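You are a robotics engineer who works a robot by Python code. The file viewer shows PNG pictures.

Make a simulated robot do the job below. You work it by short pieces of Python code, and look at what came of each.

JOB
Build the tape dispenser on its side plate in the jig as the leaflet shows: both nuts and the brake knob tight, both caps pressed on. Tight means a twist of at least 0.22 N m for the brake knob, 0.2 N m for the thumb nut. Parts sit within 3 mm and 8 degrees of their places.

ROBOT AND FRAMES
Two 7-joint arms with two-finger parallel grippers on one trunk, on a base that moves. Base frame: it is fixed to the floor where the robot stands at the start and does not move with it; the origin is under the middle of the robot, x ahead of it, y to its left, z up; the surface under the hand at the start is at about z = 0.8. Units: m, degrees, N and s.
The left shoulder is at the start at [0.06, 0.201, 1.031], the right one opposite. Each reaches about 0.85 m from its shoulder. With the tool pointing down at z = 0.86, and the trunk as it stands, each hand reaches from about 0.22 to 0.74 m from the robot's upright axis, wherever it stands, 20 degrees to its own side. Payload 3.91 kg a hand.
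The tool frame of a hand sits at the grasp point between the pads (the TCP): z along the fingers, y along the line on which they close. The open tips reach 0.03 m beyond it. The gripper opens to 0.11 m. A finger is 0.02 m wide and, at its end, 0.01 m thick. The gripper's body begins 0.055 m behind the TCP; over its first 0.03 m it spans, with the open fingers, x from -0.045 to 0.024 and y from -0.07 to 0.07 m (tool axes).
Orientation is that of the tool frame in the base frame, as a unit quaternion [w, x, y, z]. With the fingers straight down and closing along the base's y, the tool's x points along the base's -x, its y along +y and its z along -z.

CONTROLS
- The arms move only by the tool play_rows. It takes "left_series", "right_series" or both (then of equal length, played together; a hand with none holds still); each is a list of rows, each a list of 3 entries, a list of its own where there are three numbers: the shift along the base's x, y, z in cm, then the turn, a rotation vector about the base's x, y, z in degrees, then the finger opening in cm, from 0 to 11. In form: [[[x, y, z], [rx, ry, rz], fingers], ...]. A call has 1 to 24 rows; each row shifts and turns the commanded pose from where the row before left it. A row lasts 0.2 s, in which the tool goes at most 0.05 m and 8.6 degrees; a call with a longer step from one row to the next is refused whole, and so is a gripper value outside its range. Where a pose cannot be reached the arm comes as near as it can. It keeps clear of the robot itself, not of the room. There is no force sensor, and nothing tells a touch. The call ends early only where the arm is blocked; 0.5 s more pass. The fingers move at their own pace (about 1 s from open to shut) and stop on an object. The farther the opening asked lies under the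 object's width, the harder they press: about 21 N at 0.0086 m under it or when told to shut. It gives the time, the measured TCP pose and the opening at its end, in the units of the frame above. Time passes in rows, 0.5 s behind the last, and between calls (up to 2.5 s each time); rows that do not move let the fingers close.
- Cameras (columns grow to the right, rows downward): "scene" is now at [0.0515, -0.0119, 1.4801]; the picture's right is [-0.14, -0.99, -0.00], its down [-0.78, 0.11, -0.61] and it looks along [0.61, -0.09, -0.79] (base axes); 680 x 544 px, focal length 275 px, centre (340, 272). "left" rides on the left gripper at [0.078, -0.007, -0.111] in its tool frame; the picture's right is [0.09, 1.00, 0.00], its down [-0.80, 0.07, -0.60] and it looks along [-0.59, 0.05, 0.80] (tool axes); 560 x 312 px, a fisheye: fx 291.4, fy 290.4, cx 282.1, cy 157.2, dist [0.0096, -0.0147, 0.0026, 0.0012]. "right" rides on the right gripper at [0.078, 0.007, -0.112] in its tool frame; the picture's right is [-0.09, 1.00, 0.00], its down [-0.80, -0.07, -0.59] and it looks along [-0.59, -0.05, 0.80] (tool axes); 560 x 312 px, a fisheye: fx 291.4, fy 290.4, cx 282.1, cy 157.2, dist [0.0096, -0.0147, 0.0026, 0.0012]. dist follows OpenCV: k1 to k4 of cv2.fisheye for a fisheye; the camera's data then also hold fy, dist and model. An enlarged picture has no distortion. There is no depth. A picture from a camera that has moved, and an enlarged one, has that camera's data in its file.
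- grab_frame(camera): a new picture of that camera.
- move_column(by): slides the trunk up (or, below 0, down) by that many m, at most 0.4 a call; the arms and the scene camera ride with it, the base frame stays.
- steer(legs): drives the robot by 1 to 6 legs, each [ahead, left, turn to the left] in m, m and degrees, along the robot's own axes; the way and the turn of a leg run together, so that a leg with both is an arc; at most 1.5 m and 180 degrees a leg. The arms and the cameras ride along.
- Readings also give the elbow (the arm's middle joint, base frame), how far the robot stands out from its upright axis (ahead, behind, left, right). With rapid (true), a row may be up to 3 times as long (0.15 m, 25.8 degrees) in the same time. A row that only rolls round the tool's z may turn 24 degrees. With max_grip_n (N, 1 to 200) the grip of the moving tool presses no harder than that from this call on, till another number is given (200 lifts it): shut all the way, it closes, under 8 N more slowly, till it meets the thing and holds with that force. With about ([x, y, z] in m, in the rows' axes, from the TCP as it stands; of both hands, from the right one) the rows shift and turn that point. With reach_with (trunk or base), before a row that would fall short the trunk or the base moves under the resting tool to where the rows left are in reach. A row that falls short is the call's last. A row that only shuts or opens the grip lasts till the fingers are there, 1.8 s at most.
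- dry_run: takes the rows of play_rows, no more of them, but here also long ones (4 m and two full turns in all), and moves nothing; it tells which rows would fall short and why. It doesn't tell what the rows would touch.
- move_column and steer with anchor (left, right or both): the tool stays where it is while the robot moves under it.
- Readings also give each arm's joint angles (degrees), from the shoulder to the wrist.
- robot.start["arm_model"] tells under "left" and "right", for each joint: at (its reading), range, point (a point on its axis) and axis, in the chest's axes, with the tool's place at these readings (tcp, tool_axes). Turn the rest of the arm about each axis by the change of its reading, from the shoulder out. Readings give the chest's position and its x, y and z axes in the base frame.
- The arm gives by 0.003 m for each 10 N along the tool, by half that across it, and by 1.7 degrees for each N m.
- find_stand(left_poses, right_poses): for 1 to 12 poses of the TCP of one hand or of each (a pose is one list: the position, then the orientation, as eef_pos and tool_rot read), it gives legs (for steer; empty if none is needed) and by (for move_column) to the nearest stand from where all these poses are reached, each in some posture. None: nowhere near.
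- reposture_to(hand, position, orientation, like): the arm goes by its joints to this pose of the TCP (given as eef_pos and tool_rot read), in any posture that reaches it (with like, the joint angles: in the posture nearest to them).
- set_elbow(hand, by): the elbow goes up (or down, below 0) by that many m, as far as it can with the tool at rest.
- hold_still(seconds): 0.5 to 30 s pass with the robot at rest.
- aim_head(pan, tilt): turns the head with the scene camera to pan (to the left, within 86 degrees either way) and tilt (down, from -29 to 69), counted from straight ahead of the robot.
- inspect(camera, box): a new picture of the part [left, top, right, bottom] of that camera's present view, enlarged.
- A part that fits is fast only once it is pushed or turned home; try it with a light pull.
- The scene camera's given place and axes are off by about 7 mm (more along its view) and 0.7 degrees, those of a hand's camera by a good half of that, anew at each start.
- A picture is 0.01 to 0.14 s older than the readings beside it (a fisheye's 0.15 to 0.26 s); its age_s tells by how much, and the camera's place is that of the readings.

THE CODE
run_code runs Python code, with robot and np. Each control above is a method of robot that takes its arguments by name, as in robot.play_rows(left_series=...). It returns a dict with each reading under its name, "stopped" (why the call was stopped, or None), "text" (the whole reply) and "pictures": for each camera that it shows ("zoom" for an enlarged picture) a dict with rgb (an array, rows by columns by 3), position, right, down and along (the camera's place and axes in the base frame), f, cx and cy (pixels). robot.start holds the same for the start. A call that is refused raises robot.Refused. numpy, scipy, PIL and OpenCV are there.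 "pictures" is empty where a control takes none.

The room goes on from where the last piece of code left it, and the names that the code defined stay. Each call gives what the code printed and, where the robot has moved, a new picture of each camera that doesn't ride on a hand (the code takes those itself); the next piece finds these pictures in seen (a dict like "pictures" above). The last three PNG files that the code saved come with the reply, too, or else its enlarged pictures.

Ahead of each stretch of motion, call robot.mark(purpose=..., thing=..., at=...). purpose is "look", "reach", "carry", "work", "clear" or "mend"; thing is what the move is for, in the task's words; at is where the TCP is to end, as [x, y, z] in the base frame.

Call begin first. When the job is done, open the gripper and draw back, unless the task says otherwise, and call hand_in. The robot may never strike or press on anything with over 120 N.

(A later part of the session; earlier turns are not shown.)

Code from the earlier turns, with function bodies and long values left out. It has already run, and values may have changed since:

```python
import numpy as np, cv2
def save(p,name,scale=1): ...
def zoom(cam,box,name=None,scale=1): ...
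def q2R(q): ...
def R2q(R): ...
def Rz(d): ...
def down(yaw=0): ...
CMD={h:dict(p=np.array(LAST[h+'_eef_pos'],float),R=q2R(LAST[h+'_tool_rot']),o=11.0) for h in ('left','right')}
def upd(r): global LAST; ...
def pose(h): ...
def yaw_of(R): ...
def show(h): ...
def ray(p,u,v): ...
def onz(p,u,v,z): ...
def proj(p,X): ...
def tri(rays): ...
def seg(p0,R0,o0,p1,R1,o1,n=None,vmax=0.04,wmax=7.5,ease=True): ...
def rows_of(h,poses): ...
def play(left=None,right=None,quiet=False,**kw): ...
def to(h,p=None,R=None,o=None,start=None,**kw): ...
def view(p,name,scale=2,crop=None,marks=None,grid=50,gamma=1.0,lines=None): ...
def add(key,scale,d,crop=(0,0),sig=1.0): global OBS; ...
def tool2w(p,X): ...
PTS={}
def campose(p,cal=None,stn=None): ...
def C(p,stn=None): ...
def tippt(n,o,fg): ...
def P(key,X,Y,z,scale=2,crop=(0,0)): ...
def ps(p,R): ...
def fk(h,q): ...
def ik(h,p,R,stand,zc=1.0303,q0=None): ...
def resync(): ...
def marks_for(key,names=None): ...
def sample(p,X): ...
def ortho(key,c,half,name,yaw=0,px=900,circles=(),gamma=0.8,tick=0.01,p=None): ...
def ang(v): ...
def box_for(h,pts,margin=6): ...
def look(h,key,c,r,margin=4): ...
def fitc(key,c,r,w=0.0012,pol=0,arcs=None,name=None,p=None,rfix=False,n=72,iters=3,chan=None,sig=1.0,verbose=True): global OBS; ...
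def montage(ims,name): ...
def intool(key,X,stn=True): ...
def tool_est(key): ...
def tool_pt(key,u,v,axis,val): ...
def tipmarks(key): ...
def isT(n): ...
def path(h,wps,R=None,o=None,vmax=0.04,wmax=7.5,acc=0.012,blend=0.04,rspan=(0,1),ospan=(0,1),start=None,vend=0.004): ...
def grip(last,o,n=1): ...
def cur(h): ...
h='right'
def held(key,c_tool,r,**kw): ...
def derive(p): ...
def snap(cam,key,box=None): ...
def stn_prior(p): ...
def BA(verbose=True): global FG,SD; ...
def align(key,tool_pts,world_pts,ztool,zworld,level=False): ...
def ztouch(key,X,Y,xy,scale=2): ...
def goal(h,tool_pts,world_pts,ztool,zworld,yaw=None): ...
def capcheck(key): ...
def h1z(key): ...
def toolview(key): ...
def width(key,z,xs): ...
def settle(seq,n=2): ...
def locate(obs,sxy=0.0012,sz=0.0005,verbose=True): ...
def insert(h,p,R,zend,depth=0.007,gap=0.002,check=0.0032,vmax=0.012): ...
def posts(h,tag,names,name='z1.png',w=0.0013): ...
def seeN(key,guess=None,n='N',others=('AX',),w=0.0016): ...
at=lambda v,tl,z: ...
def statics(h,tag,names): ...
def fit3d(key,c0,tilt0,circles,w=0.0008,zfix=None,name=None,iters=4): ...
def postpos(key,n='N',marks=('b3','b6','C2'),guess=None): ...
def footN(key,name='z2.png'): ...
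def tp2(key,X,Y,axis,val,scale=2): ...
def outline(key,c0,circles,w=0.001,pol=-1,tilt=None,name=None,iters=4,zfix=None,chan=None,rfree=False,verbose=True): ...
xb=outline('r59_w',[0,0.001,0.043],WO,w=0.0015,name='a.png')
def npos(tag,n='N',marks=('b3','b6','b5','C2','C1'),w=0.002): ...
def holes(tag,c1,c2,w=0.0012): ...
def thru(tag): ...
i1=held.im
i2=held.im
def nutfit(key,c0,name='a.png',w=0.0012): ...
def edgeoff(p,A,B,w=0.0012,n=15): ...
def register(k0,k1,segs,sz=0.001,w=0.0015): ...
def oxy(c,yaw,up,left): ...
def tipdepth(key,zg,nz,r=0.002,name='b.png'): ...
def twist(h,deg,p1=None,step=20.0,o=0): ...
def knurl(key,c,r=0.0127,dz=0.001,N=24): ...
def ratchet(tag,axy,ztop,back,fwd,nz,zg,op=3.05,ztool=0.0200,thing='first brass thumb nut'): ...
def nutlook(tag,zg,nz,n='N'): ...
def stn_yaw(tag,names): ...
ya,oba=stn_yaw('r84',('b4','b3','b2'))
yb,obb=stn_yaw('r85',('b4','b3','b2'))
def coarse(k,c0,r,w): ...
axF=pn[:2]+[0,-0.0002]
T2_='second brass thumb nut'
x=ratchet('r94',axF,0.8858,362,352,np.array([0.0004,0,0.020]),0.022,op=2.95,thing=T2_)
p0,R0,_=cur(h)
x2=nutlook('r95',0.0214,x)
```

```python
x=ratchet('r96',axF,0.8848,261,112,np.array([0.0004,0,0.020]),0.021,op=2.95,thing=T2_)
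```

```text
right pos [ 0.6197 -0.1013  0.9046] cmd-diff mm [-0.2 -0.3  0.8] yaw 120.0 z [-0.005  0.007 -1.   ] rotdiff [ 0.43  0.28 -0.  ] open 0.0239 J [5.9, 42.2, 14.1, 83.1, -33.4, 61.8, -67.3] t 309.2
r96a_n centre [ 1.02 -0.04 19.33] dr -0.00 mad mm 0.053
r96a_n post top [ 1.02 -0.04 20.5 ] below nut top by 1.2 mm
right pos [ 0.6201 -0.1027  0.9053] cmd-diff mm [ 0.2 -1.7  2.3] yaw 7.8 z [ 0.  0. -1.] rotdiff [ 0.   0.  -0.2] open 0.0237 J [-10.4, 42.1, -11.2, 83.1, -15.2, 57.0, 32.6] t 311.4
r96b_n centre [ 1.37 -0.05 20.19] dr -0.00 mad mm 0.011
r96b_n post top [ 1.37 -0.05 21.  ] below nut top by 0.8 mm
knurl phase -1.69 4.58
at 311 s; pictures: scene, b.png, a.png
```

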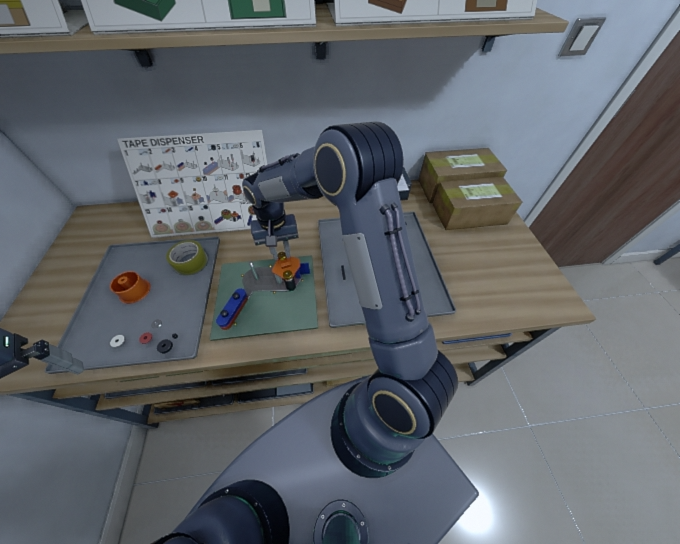

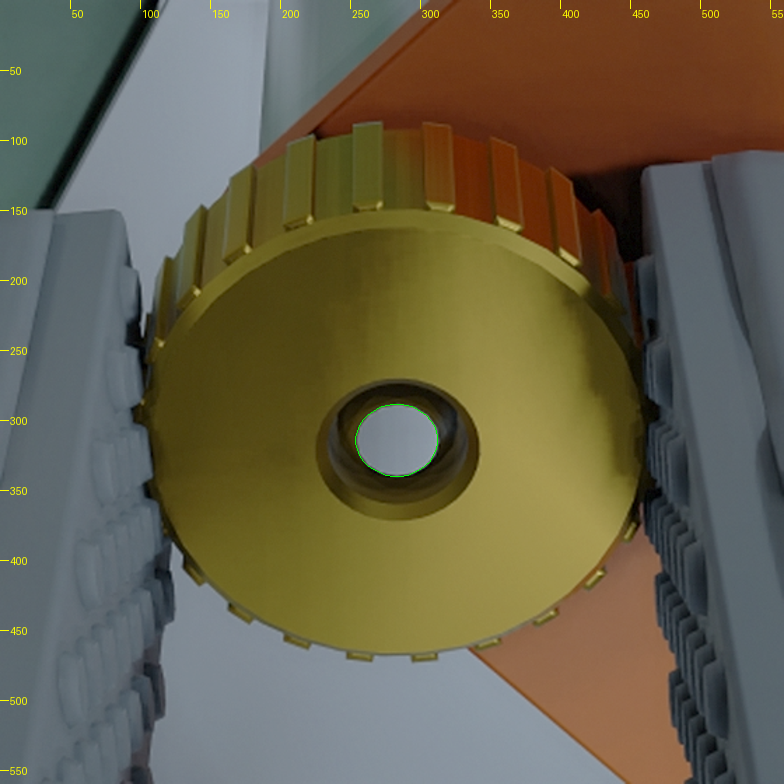

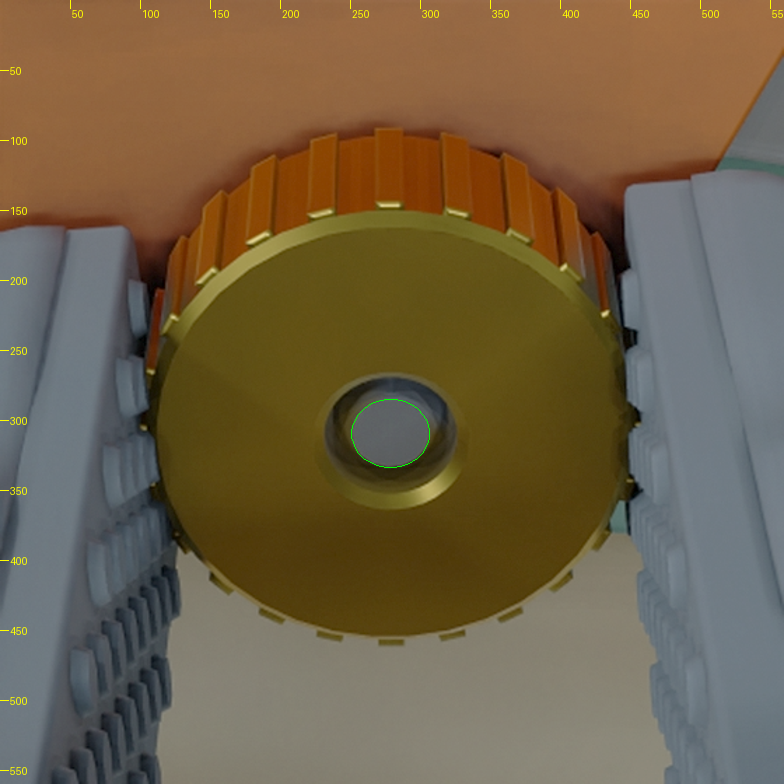

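```python
p0,R0,_=cur(h)
r=play(right=settle([(p0,Rz(-3)*R0,0),(p0,Rz(-6)*R0,0)],2))
x2=nutlook('r97',0.021,x); k0,k1=knurl('r96b_n',x,0.0128,0.001),knurl('r97_n',x2,0.0128,0.001); print(k0,k1,(k1-k0)%15)
def pinang(tag,names=('b3','b2')):
    a=[];ims=[]
    for n in names:
        look(h,tag+n,PTS[n],0.011); c,r_=coarse(tag+n,PTS[n],0.00282,0.007); ims.append(ortho(tag+n,c,0.007,None,px=200,circles=[(c,r_)],tick=.002)); a.append(intool(tag+n,c))
    return ang(a[0]-a[1]),ims
ya,i1=pinang('r97')
if 4.5<(k1-k0)%15<7.5:
    robot.mark(purpose='clear',thing=T2_,at=[float(p0[0]),float(p0[1]),0.96])
    r=play(right=grip(cur(h),3.1,2))
    yb,i2=pinang('r98'); montage(i1+i2,'b.png'); print('spring-back',yb-ya)
view('r97','c.png',2,gamma=0.7)
```

```text
right pos [ 0.6202 -0.1028  0.9053] cmd-diff mm [ 0.3 -1.8  2.3] yaw 2.5 z [-0.002 -0.006 -1.   ] rotdiff [-0.35  0.11  0.52] open 0.0236 J [-11.2, 42.3, -12.5, 82.8, -14.2, 57.1, 37.3] t 312.2
r97_n centre [ 2.39  0.03 18.56] dr -0.00 mad mm 0.025
r97_n post top [ 2.39  0.03 19.7 ] below nut top by 1.1 mm
4.581009463005778 -2.74704438015902 7.671946156835203
Traceback (most recent call last):
  File "code151", line 9, in <module>
    ya,i1=pinang('r97')
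          ~~~~~~^^^^^^^
  File "code151", line 7, in pinang
    look(h,tag+n,PTS[n],0.011); c,r_=coarse(tag+n,PTS[n],0.00282,0.007); ims.append(ortho(tag+n,c,0.007,None,px=200,circles=[(c,r_)],tick=.002)); a.append(intool(tag+n,c))
    ~~~~^^^^^^^^^^^^^^^^^^^^^^
  File "code18", line 9, in look
    return snap(h,key,box_for(h,pts,margin))
  File "code28", line 13, in snap
    r=robot.grab_frame(camera=cam) if box is None else robot.inspect(camera=cam,box=[int(round(b)) for b in box])
                                                       ~~~~~~~~~~~~~^^^^^^^^^^^^^^^^^^^^^^^^^^^^^^^^^^^^^^^^^^^^^
Refused: -18 is not a number from 0 to 312
at 312 s; pictures: scene, a.png
```

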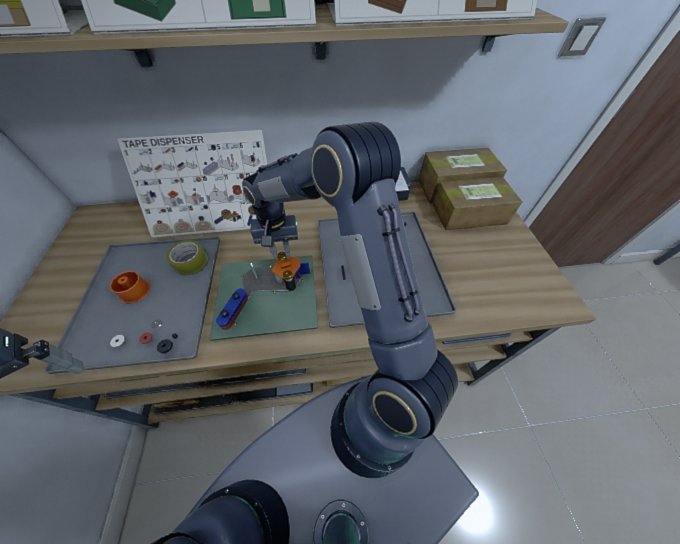

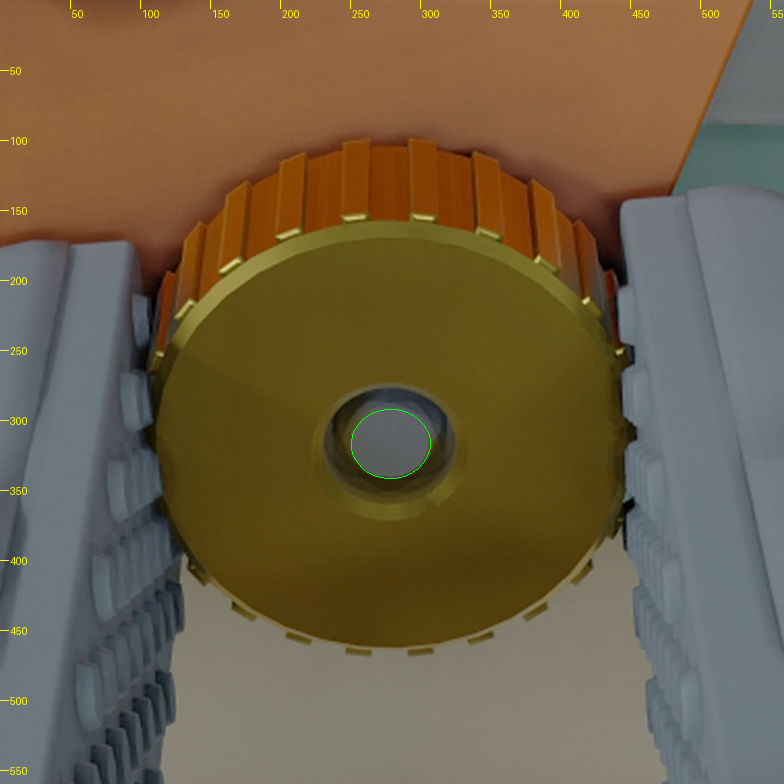

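```python
print({n:np.round(proj(C('r97'),PTS[n])) if False else None for n in ()}, np.round(marks_for('r97',['b3','b4','b5','b6'])))
ya,i1=pinang('r97',('b3','b6'))
robot.mark(purpose='clear',thing=T2_,at=[float(p0[0]),float(p0[1]),0.96])
r=play(right=grip(cur(h),3.1,2))
yb,i2=pinang('r98',('b3','b6')); montage(i1+i2,'b.png'); print('spring-back',yb-ya)
snap(h,'r98'); view('r98','c.png',2,gamma=0.7)
```

```text
{} [[332. -38.]
 [211.  21.]
 [352.  99.]
 [456.  68.]]
Traceback (most recent call last):
  File "code152", line 2, in <module>
    ya,i1=pinang('r97',('b3','b6'))
          ~~~~~~^^^^^^^^^^^^^^^^^^^
  File "code151", line 7, in pinang
    look(h,tag+n,PTS[n],0.011); c,r_=coarse(tag+n,PTS[n],0.00282,0.007); ims.append(ortho(tag+n,c,0.007,None,px=200,circles=[(c,r_)],tick=.002)); a.append(intool(tag+n,c))
    ~~~~^^^^^^^^^^^^^^^^^^^^^^
  File "code18", line 9, in look
    return snap(h,key,box_for(h,pts,margin))
  File "code28", line 13, in snap
    r=robot.grab_frame(camera=cam) if box is None else robot.inspect(camera=cam,box=[int(round(b)) for b in box])
                                                       ~~~~~~~~~~~~~^^^^^^^^^^^^^^^^^^^^^^^^^^^^^^^^^^^^^^^^^^^^^
Refused: -18 is not a number from 0 to 312
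at 312 s; pictures: none, as the robot has not moved
```

```python
view('r97','c.png',2,gamma=0.7,marks=marks_for('r97',['b4','b5','b6']))
ya,i1=pinang('r97',('b5','b6')); montage(i1,'b.png')
```

```text
fit r97b5 [ 0.63853 -0.05525  0.81531] d 5.82 mad 0.038 n 72
fit r97b6 [0.60908 0.02747 0.81551] d 5.69 mad 0.098 n 55
at 312 s; pictures: c.png, b.png
```

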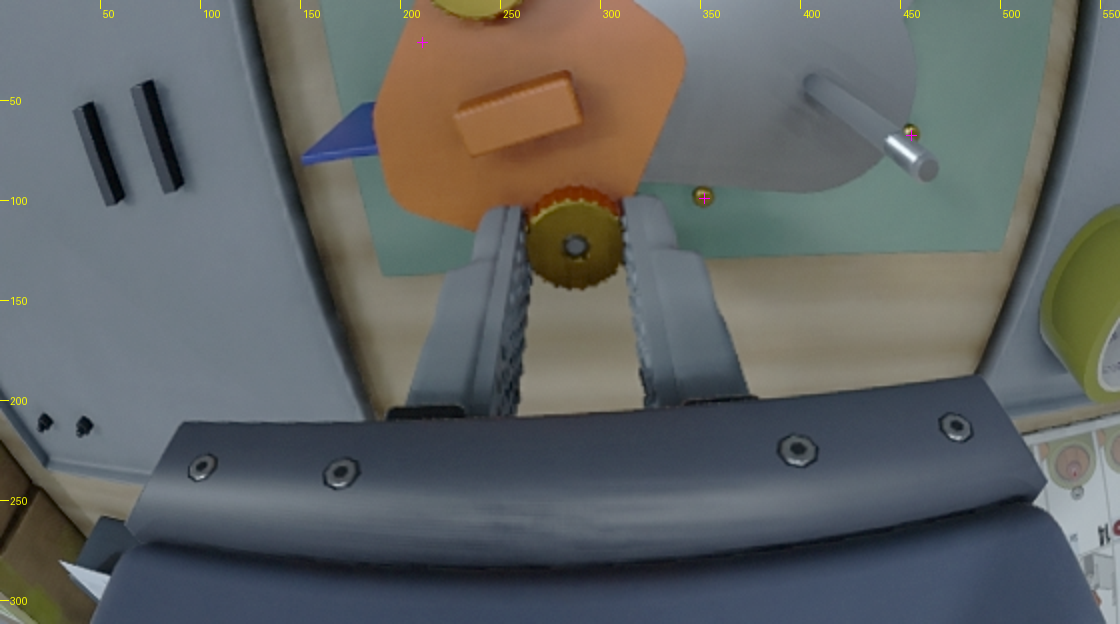

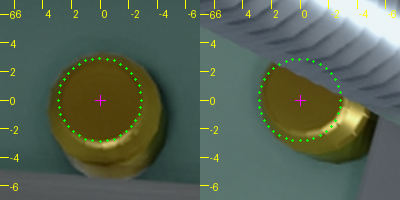

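```python
robot.mark(purpose='clear',thing=T2_,at=[float(p0[0]),float(p0[1]),0.96])
r=play(right=grip(cur(h),3.1,2))
yb,i2=pinang('r98',('b5','b6')); montage(i1+i2,'b.png'); print('spring-back',yb-ya)
print(r['text'])
snap('scene','s98')
for nm,(u,v),z in (('bench back-left',(76,208),0.80),('bench left edge',(0,272),0.80),('floor corner',(148,432),0.0),('floor left',(110,520),0.0),('bench front',(100,377),0.8),('bench front2',(400,345),0.8)):
    print(nm,P('s98',u,v,z,scale=1).round(3))
view('s98','a.png',1.5)
```

```text
right pos [ 0.6195 -0.1002  0.906 ] cmd-diff mm [-0.4  0.8  3. ] yaw 2.1 z [-0.002  0.004 -1.   ] rotdiff [0.23 0.12 0.06] open 0.0305 J [-11.1, 42.1, -12.4, 83.0, -13.8, 56.8, 37.5] t 313.4
fit r98b5 [ 0.63802 -0.05621  0.81531] d 5.89 mad 0.047 n 72
fit r98b6 [0.60877 0.02622 0.81551] d 5.79 mad 0.106 n 58
spring-back -0.6241555724169103
time_s: 313.4
left_eef_pos: [0.2547, 0.2462, 1.0566]
left_tool_rot: [-0.001, -0.259, 0.966, -0.002]
left_opening: 0.1103
left_joint angles: [-10.1, 6.7, -10.3, 100.5, -19.5, 73.7, 5.5]
left_elbow: [-0.0215, 0.1174, 1.3491]
right_eef_pos: [0.6195, -0.1002, 0.906]
right_tool_rot: [-0.001, -0.018, 1.0, 0.002]
right_opening: 0.0305
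right_joint angles: [-11.1, 42.1, -12.4, 83.0, -13.8, 56.8, 37.5]
right_elbow: [0.417, -0.2707, 1.2839]
right joints allow a turn about the tool's z of: [180.0, -240.0]
trunk travel left (down, up): [-0.475, 0.115]
robot x, y, heading: [0.0489, -0.1968, 29.9]
stands out: [0.59, 0.287, 0.373, 0.305]
chest position: [0.0514, -0.1965, 1.0306]
chest axes: [[0.8657, 0.5005, -0.0019], [-0.5005, 0.8657, -0.0002], [0.0015, 0.0012, 1.0]]
head pan, tilt: [-36.1, 54.1]
bench back-left [0.992 0.685 0.8  ]
bench left edge [0.704 0.779 0.8  ]
floor corner [0.347 0.662 0.   ]
floor left [0.043 0.717 0.   ]
bench front [0.346 0.339 0.8  ]
bench front2 [ 0.355 -0.399  0.8  ]
at 313 s; pictures: scene, b.png, a.png
```

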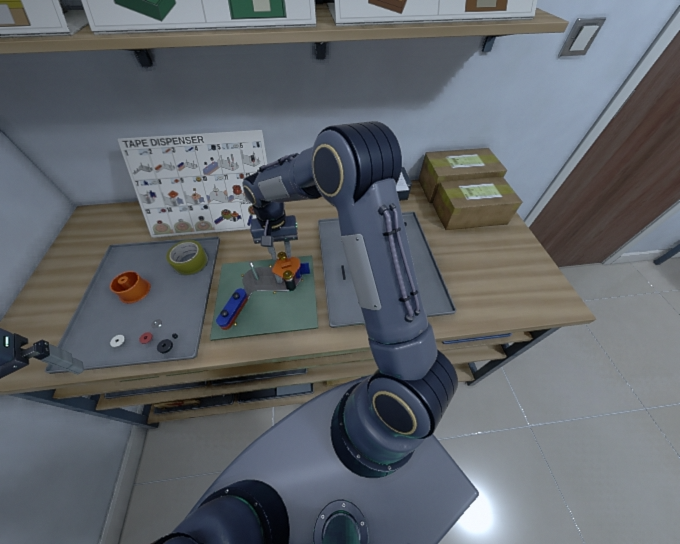

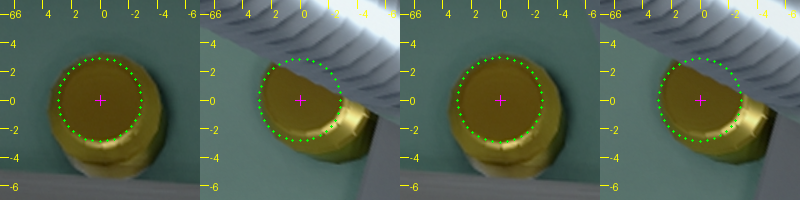

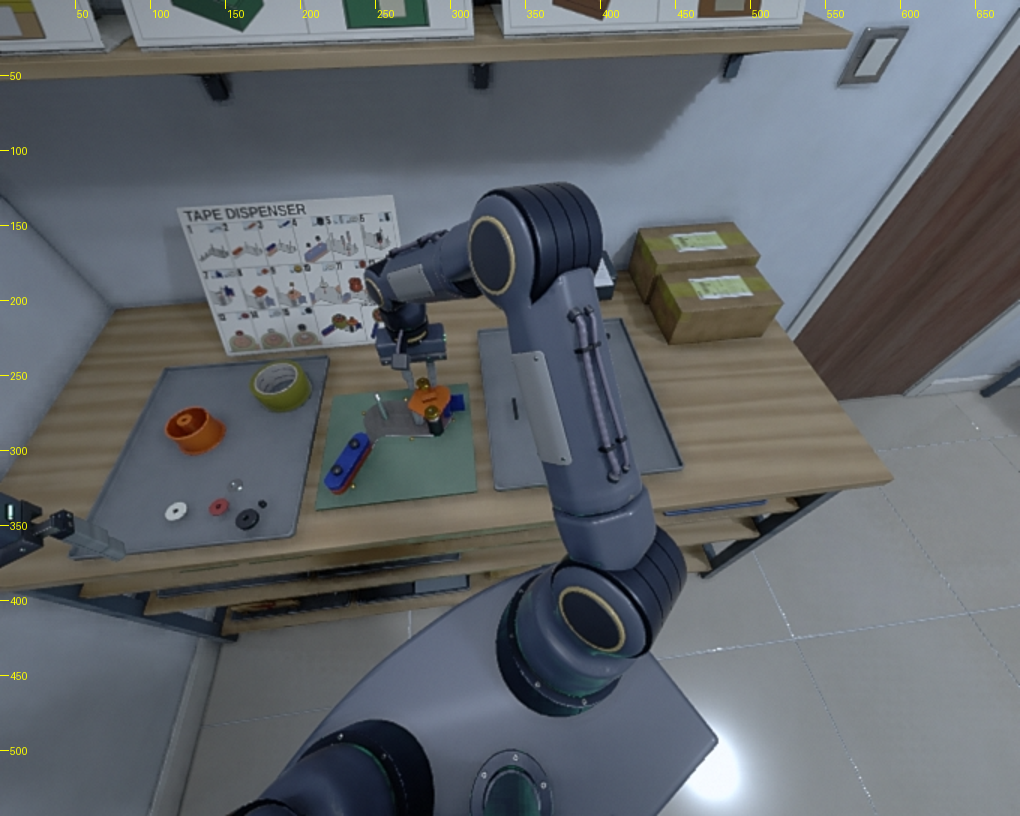

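```python
T={'WH':([0.431,0.3216,0.841],105),'HUB':([0.589,0.335,0.87],105),'HUBup':([0.589,0.335,0.99],105),'TAPE':([0.69,0.15,0.86],105),'TAPEup':([0.69,0.15,0.99],105),'RED':([0.432,0.2514,0.841],105),'SW':([0.4755,0.2423,0.835],105),'KN':([0.4043,0.196,0.838],153),'AX':([0.593,-0.018,0.846],105),'AXup':([0.593,-0.018,0.99],105),'AXa':([0.593,-0.018,0.92],200),'AXb':([0.593,-0.018,0.92],-110)}
for stand in ((0.049,0.03,30),(0.049,0.07,30)):
    print(stand)
    for n,(p,yaw) in T.items():
        q,e,m,el=ik(h,p,down(yaw),stand,q0=[0,39,0,91,-30,60,np.clip(70-yaw,-150,150)]); print('  ',n,q.round(0),round(e,1),el.round(2))
u=proj(C('s98'),np.array([0.56,0.26,0.82])); snap('scene','s98_l',[70,230,225,365]); view('s98_l','a.png',1.6,gamma=0.8)
snap('left','l98'); look('left','l98_z',[PTS['WH'],PTS['KN'],PTS['SW']],0.03); view('l98_z','b.png',1.6,gamma=0.8)
```

```text
(0.049, 0.03, 30)
   WH [-19.  62.  20.  81. -42.  58. -16.] 0.0 [0.43 0.06 1.21]
   HUB [-14.  71.  15.  47. -35.  74. -42.] 0.0 [0.45 0.07 1.16]
   HUBup [-18.  65.  15.  37. -32.  89. -46.] 0.0 [0.43 0.07 1.2 ]
   TAPE [  8.  58.  16.  62. -36.  67. -58.] 0.0 [ 0.49 -0.06  1.19]
   TAPEup [  3.  49.  16.  53. -32.  83. -62.] 0.0 [ 0.47 -0.06  1.23]
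   RED [-12.  54.  21.  96. -46.  52. -13.] 0.0 [0.44 0.   1.24]
   SW [ -8.  55.  20.  92. -46.  53. -20.] 0.0 [ 0.45 -0.01  1.23]
   KN [ -4.  49.  28. 110. -55.  50. -52.] 0.0 [ 0.45 -0.04  1.24]
   AX [ 27.  34.  16. 103. -41.  47. -59.] 0.0 [ 0.43 -0.18  1.26]
   AXup [ 18.  19.  14.  96. -27.  66. -69.] 0.0 [ 0.36 -0.19  1.32]
   AXa [  31.   27.   27.  101.  -38.   59. -156.] 0.0 [ 0.4  -0.2   1.29]
   AXb [  0.  25. -14. 101. -18.  52. 138.] 0.0 [ 0.38 -0.13  1.32]
(0.049, 0.07, 30)
   WH [-15.  57.  21.  90. -45.  55. -14.] 0.0 [0.44 0.07 1.23]
   HUB [ -9.  64.  16.  59. -37.  69. -41.] 0.0 [0.46 0.07 1.19]
   HUBup [-14.  57.  17.  50. -33.  84. -44.] 0.0 [0.44 0.06 1.23]
   TAPE [ 12.  53.  16.  68. -37.  64. -60.] 0.0 [ 0.49 -0.05  1.2 ]
   TAPEup [  7.  45.  16.  60. -32.  80. -64.] 0.0 [ 0.46 -0.05  1.25]
   RED [ -7.  50.  22. 104. -49.  49. -12.] 0.0 [0.44 0.01 1.25]
   SW [ -3.  50.  21. 100. -48.  50. -20.] 0.0 [0.45 0.   1.24]
   KN [  1.  45.  28. 117. -57.  47. -52.] 0.0 [ 0.45 -0.03  1.26]
   AX [ 31.  31.  15. 105. -39.  45. -65.] 0.0 [ 0.42 -0.16  1.27]
   AXup [ 21.  16.  10.  97. -25.  65. -76.] 0.0 [ 0.34 -0.16  1.33]
   AXa [  35.   23.   24.  102.  -35.   57. -163.] 0.0 [ 0.38 -0.18  1.3 ]
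   AXb [  4.  22. -15. 102. -17.  51. 133.] 0.0 [ 0.37 -0.11  1.32]
at 313 s; pictures: a.png, b.png
```

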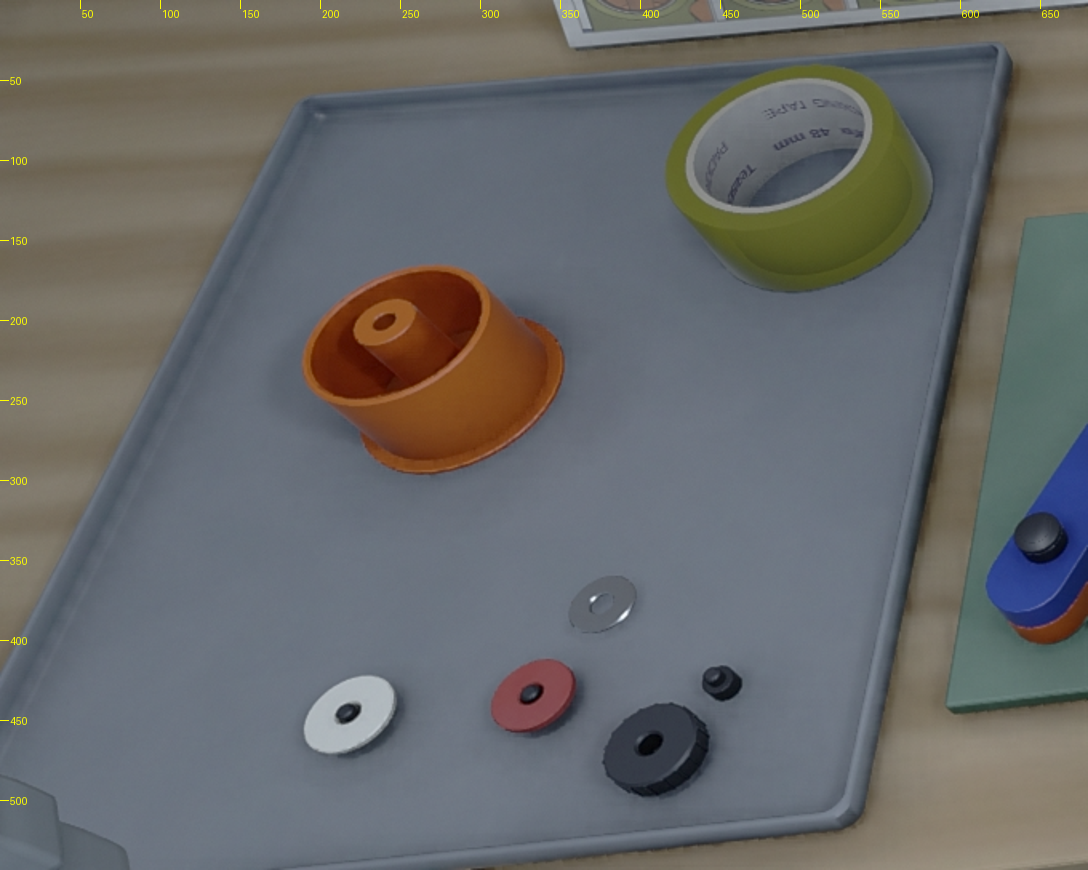

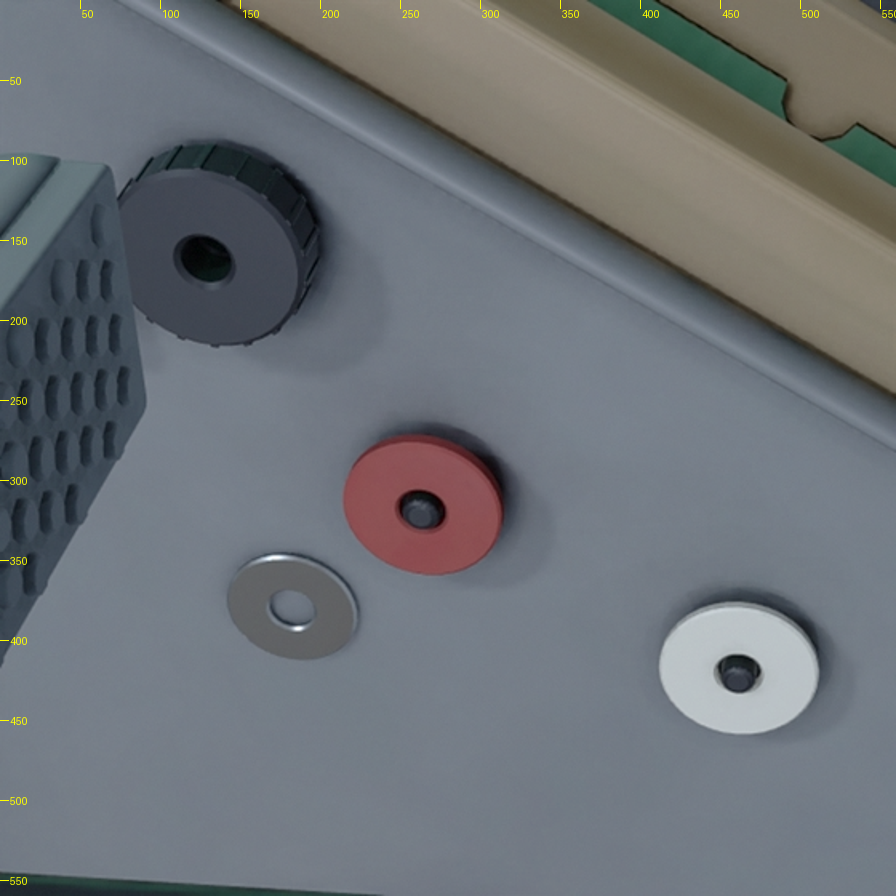

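```python
snap('scene','s98_leaf',[135,175,275,240]); view('s98_leaf','a.png',1.7,grid=0)
p0=CMD[h]['p'].copy()
r=play(right=path(h,[[p0[0],p0[1],0.975]],o=4.4,ospan=(0.5,1),vend=0.004))
robot.mark(purpose='reach',thing='large white washer',at=[0.431,0.3216,0.841])
d=Rz(-29.9).apply([0.0,0.257,0])
r=robot.steer(legs=[[float(d[0]),float(d[1]),0]]); upd(r); print(r['text']); resync()
```

```text
right pos [ 0.6199 -0.1026  0.9769] cmd-diff mm [-0.  -1.6  1.9] yaw 2.1 z [-0.002  0.004 -1.   ] rotdiff [0.23 0.12 0.06] open 0.0469 J [-13.7, 36.6, -12.3, 78.5, -13.6, 67.4, 37.2] t 315.2
time_s: 317.3
left_eef_pos: [0.2553, 0.4999, 1.0548]
left_tool_rot: [-0.001, -0.259, 0.966, -0.002]
left_opening: 0.1103
left_joint angles: [-10.1, 6.8, -10.3, 100.4, -19.5, 73.7, 5.4]
left_elbow: [-0.017, 0.3756, 1.3479]
right_eef_pos: [0.6203, 0.1532, 0.9766]
right_tool_rot: [0.002, -0.018, 1.0, 0.001]
right_opening: 0.0436
right_joint angles: [-13.9, 36.4, -12.4, 79.0, -13.9, 66.9, 37.4]
right_elbow: [0.3968, -0.034, 1.3032]
trunk travel left (down, up): [-0.475, 0.115]
robot x, y, heading: [0.0548, 0.0599, 30.0]
stands out: [0.589, 0.287, 0.373, 0.309]
chest position: [0.0506, 0.0576, 1.0312]
chest axes: [[0.8655, 0.5008, -0.002], [-0.5008, 0.8655, -0.0004], [0.0015, 0.0013, 1.0]]
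head pan, tilt: [-36.1, 54.1]
at 317 s; pictures: scene, a.png
```

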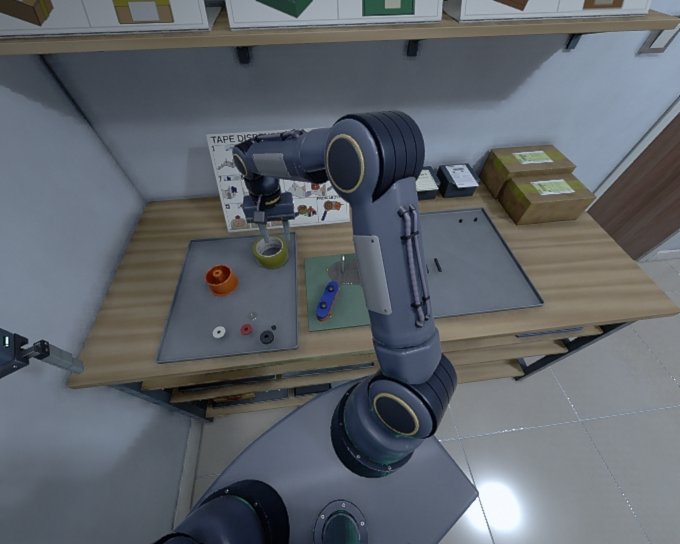

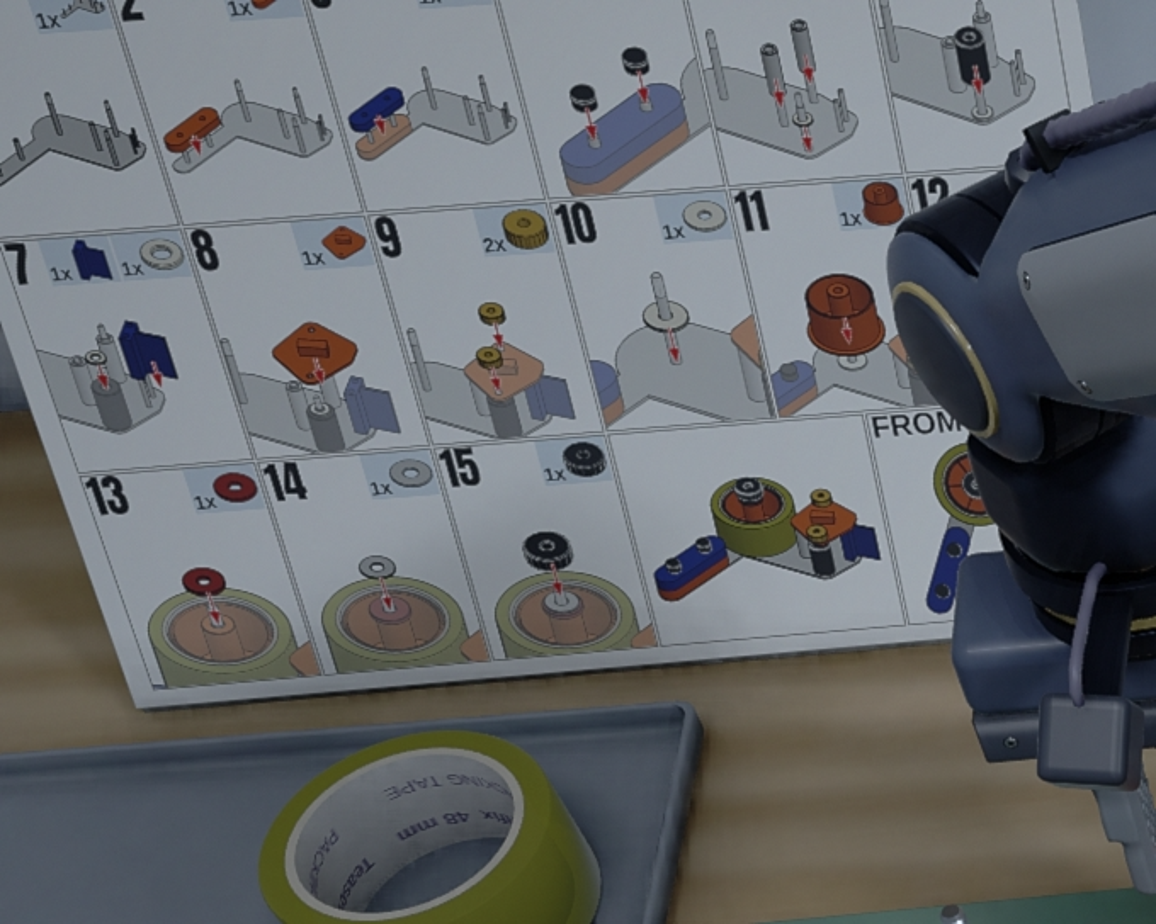

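```python
CMD[h]=dict(p=np.array([0.6199,0.1537,0.975]),R=down(2.05),o=4.4)
STAND=(0.051,0.058,30)
snap(h,'r99'); 
pw=np.array([0.4311,0.3215,0.858])
seq=path(h,[[pw[0],pw[1],0.925],pw],R=down(105),o=4.4,rspan=(0,0.85),blend=0.04,vend=0.003,wmax=8.3)
r=play(right=settle(seq))
snap(h,'r100'); look(h,'r100_w',PTS['WH']-[0,0,0.002],0.026); view('r100_w','a.png',1.5,gamma=0.8); view('r100','b.png',2,gamma=0.8,marks=marks_for('r100',['WH','RED','SW','KN','PEG','HUB','b1','b2','b6','AX']))
```

```text
right pos [0.4314 0.3204 0.8584] cmd-diff mm [ 0.3 -1.1  0.4] yaw 105.1 z [ 0.     0.007 -1.   ] rotdiff [ 0.41 -0.03  0.11] open 0.0436 J [-23.6, 54.4, 10.1, 88.7, -32.5, 52.5, -21.3] t 321.3
at 321 s; pictures: scene, a.png, b.png
```

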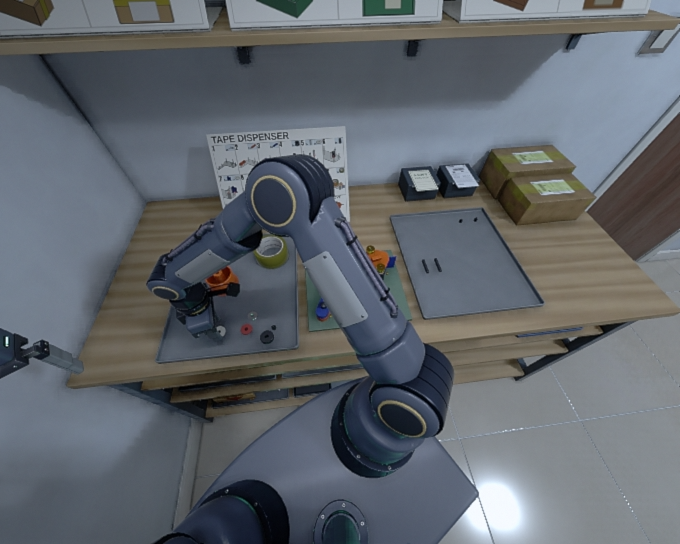

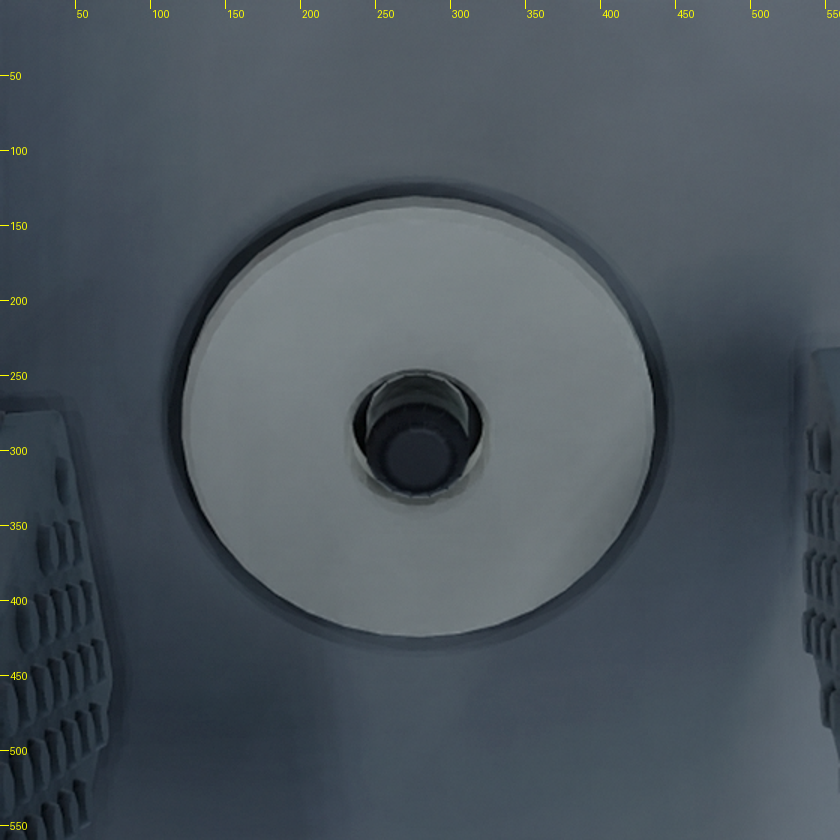

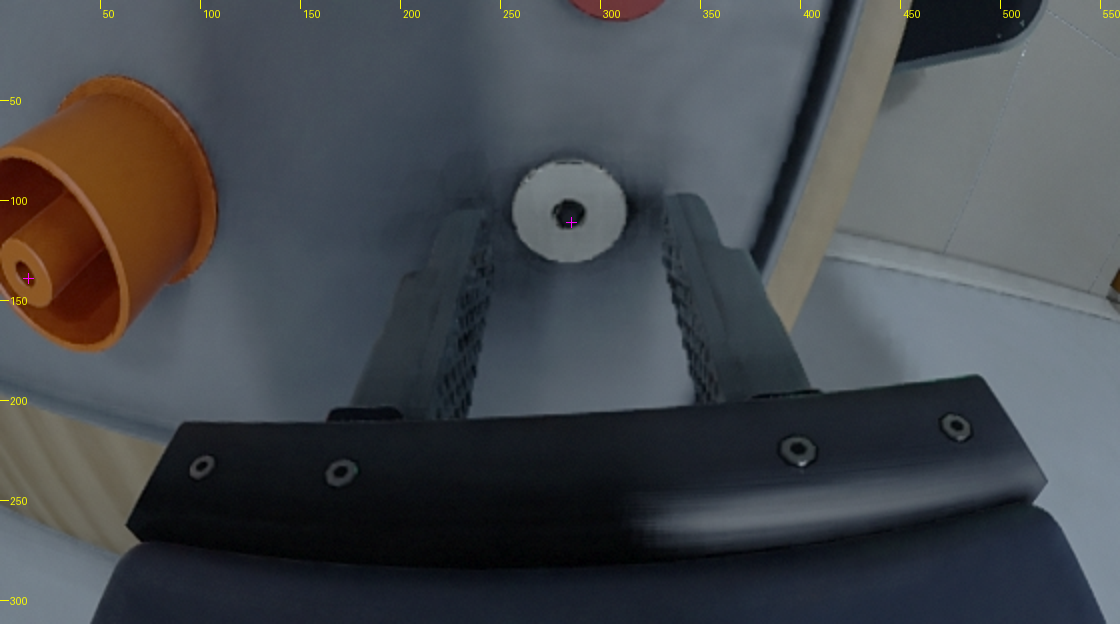

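```python
c0=tp2('r100_w',418,418,2,0.044,scale=1.5); print(c0)
xw=outline('r100_w',c0,[(0.016,0.0006,[(-80,80)]),(0.016,-0.0006,[(100,260)])],w=0.0012,name='a.png')
for k,xc_,dz in (('r100_w',xw,-0.0035),('r59_w',xb,-0.0035)):
    outline(k,xc_+[0,0,dz+0.0015],[(0.0035,0,[(70,290)],0)],w=0.0005,zfix=xc_[2]+dz+0.0015,rfree=True,iters=3)
print(tool_est('r100_w')[0],tool_est('r100_w')[0]+tool_est('r100_w')[1].apply(xw))
for nm,Y in (('bottom',196),('top',207),('flat',221)):
    print(nm,((tp2('r100_w',415,Y,0,xw[0]+(0.016 if nm!='flat' else 0.0156),scale=1.5)-xw)*1000).round(2))
outline('r100_w',xw-[0,0,0.001],[(0.0047,0,[(-180,177)],0)],w=0.0004,zfix=xw[2]-0.001,rfree=True,iters=3,name='b.png')
```

```text
[ 0.00060929 -0.00174491  0.044     ]
r100_w centre [-0.06 -1.81 43.64] dr -0.00 mad mm 0.030
r100_w centre [-0.39 -1.84 41.64] dr 0.07 mad mm 0.038
r59_w centre [ 0.43  0.55 41.  ] dr 0.10 mad mm 0.050
[0.43035062 0.31837077 0.85995792] [0.4320837  0.3190447  0.81631881]
bottom [16.    1.22  0.67]
top [16.    1.22 -1.2 ]
flat [15.6   1.19 -2.51]
r100_w centre [-4.000e-02 -1.790e+00  4.264e+01] dr -0.35 mad mm 0.082
at 321 s; pictures: a.png, b.png
```

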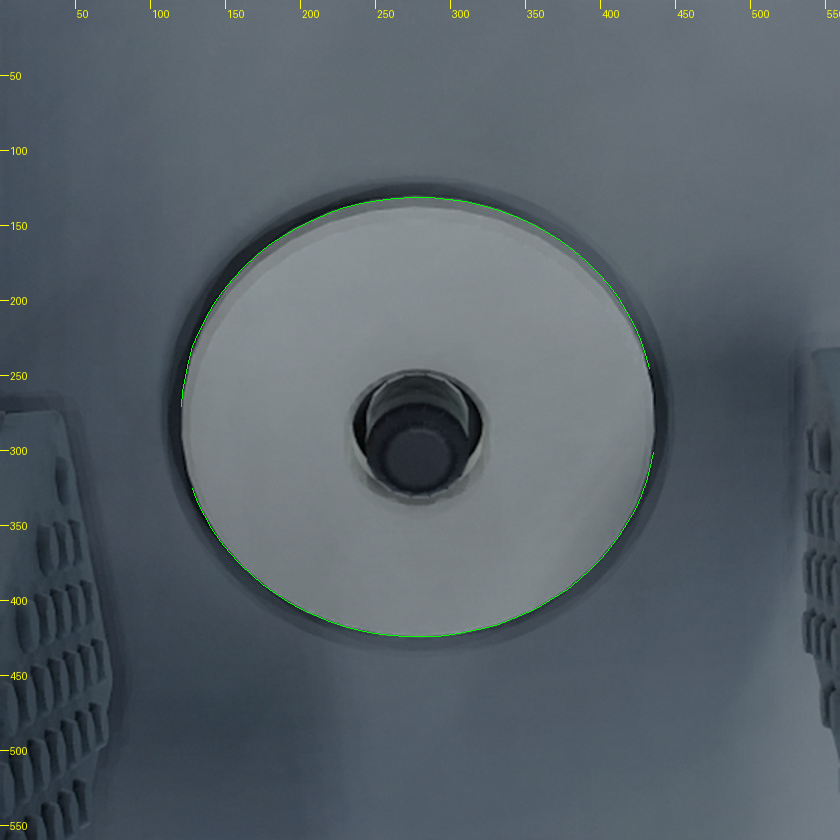

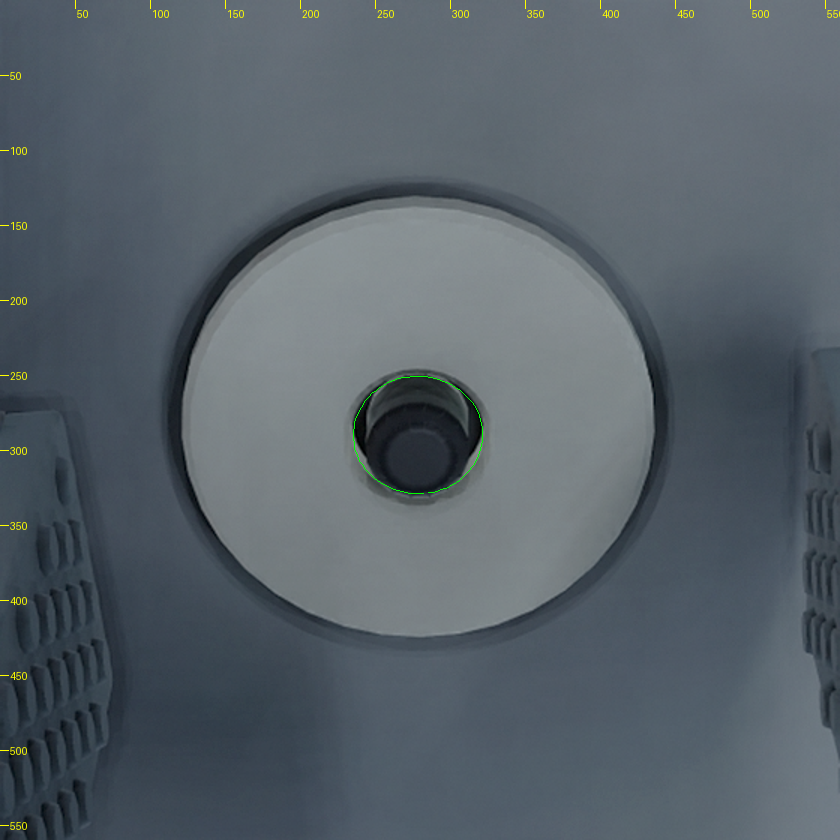

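```python
WB=[(0.016,0.00085,[(-80,80)]),(0.016,-0.00085,[(100,260)])]; WBH=[(0.016,0.00085,[(-62,62)]),(0.016,-0.00085,[(118,242)])]
xw=outline('r100_w',xw,WB,w=0.0004)
tp,tR=tool_est('r100_w'); pg=CMD[h]['p']+tR.apply(xw-np.array([0,0,0.0272])); print(pg)
seq=path(h,[pg+[0,0,0.008],pg],vmax=0.008,acc=0.004,vend=0.002,blend=0.003)
r=play(right=seq+grip(seq[-1],0,2))
look(h,'r101_w',PTS['WH']-[0,0,0.002],0.024)
WZ=outline('r101_w',[0,0,0.0272],WBH,w=0.0015,name='a.png',iters=5)
```

```text
r100_w centre [-0.44 -1.85 44.47] dr -0.00 mad mm 0.012
[0.43277178 0.32246195 0.8407324 ]
right pos [0.4323 0.3222 0.8425] cmd-diff mm [-0.5 -0.3  1.8] yaw 105.0 z [-0.004  0.001 -1.   ] rotdiff [ 0.05  0.25 -0.05] open 0.0302 J [-23.4, 56.7, 9.4, 87.9, -33.0, 51.1, -21.2] t 323.3
r101_w centre [1.210e+00 2.000e-02 2.775e+01] dr -0.00 mad mm 0.015
at 323 s; pictures: scene, a.png
```

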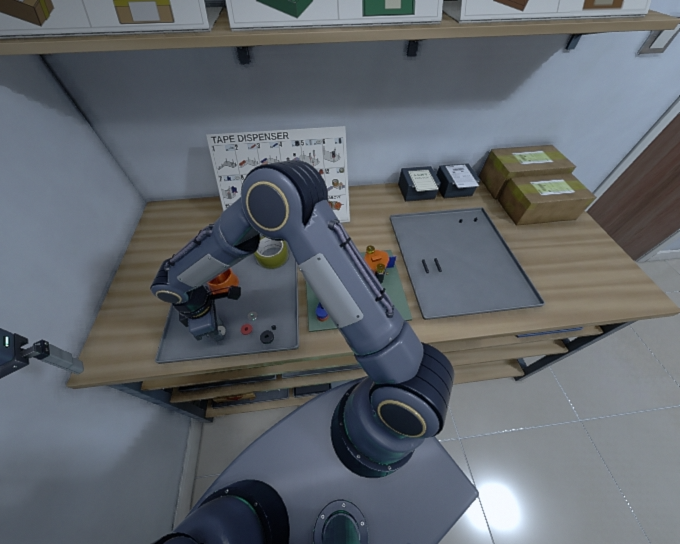

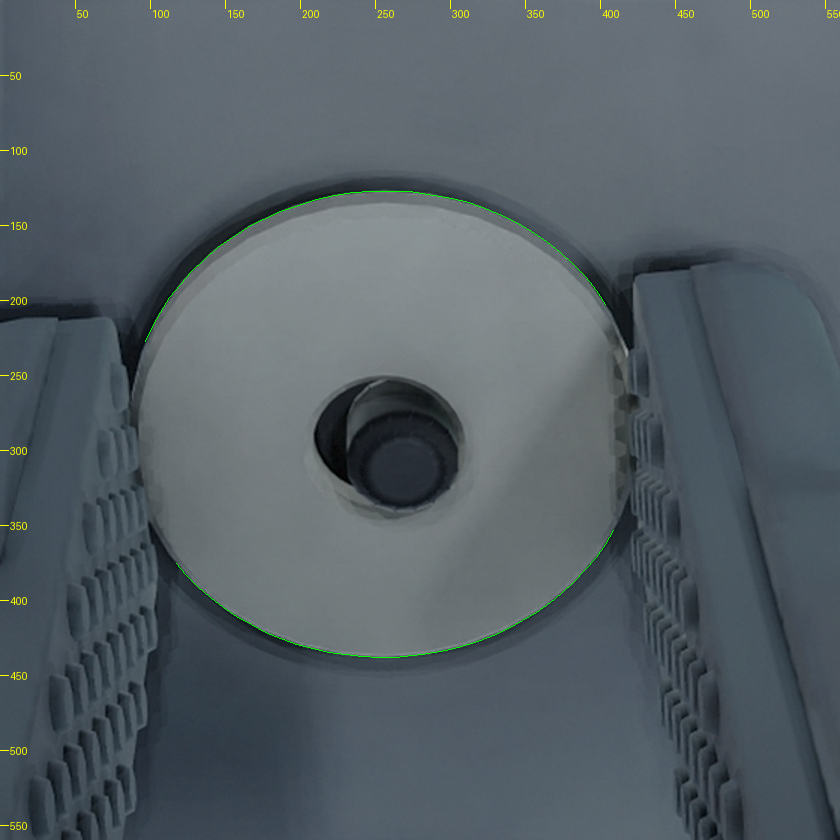

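```python
ph,Rh=goal(h,WZ,PTS['AX'],WZ[2]+0.0015,PTS['AX'][2]+0.005,yaw=105); print(ph)
robot.mark(purpose='carry',thing='large white washer',at=[float(ph[0]),float(ph[1]),0.846])
p0=CMD[h]['p'].copy(); dd=tR.apply([0,0.0008,0])*[1,1,0]; p1=p0+dd+[0,0,0.010]
seq=path(h,[p0+dd+[0,0,0.002],p1],vmax=0.005,acc=0.003,blend=0.002,vend=0.003)
seq+=path(h,[[p1[0],p1[1],0.945],[ph[0],ph[1],0.962],ph],start=seq[-1],blend=0.03,vend=0.003)
r=play(right=settle(seq))
snap(h,'r102'); look(h,'r102_w',PTS['AX']+[0,0,0.005],0.024)
xd=outline('r102_w',WZ,[(0.016,0.00085,[(-62,62)],0),(0.016,-0.00085,[(118,242)],0)],w=0.0003,name='a.png',iters=2)
view('r102','b.png',2,gamma=0.7,marks=marks_for('r102',['N','b4','F','b3','b5','AX','b6','b1','b2']))
```

```text
[ 0.59368045 -0.01748706  0.92785419]
right pos [ 0.5937 -0.0193  0.9297] cmd-diff mm [ 0.  -1.8  1.8] yaw 105.0 z [-0.004  0.001 -1.   ] rotdiff [ 0.05  0.25 -0.05] open 0.0302 J [17.4, 21.2, 4.2, 102.0, -25.8, 54.9, -73.8] t 327.4
r102_w centre [ 1.000e+00 -1.000e-02  2.823e+01] dr -0.00 mad mm 0.017
at 327 s; pictures: scene, a.png, b.png
```

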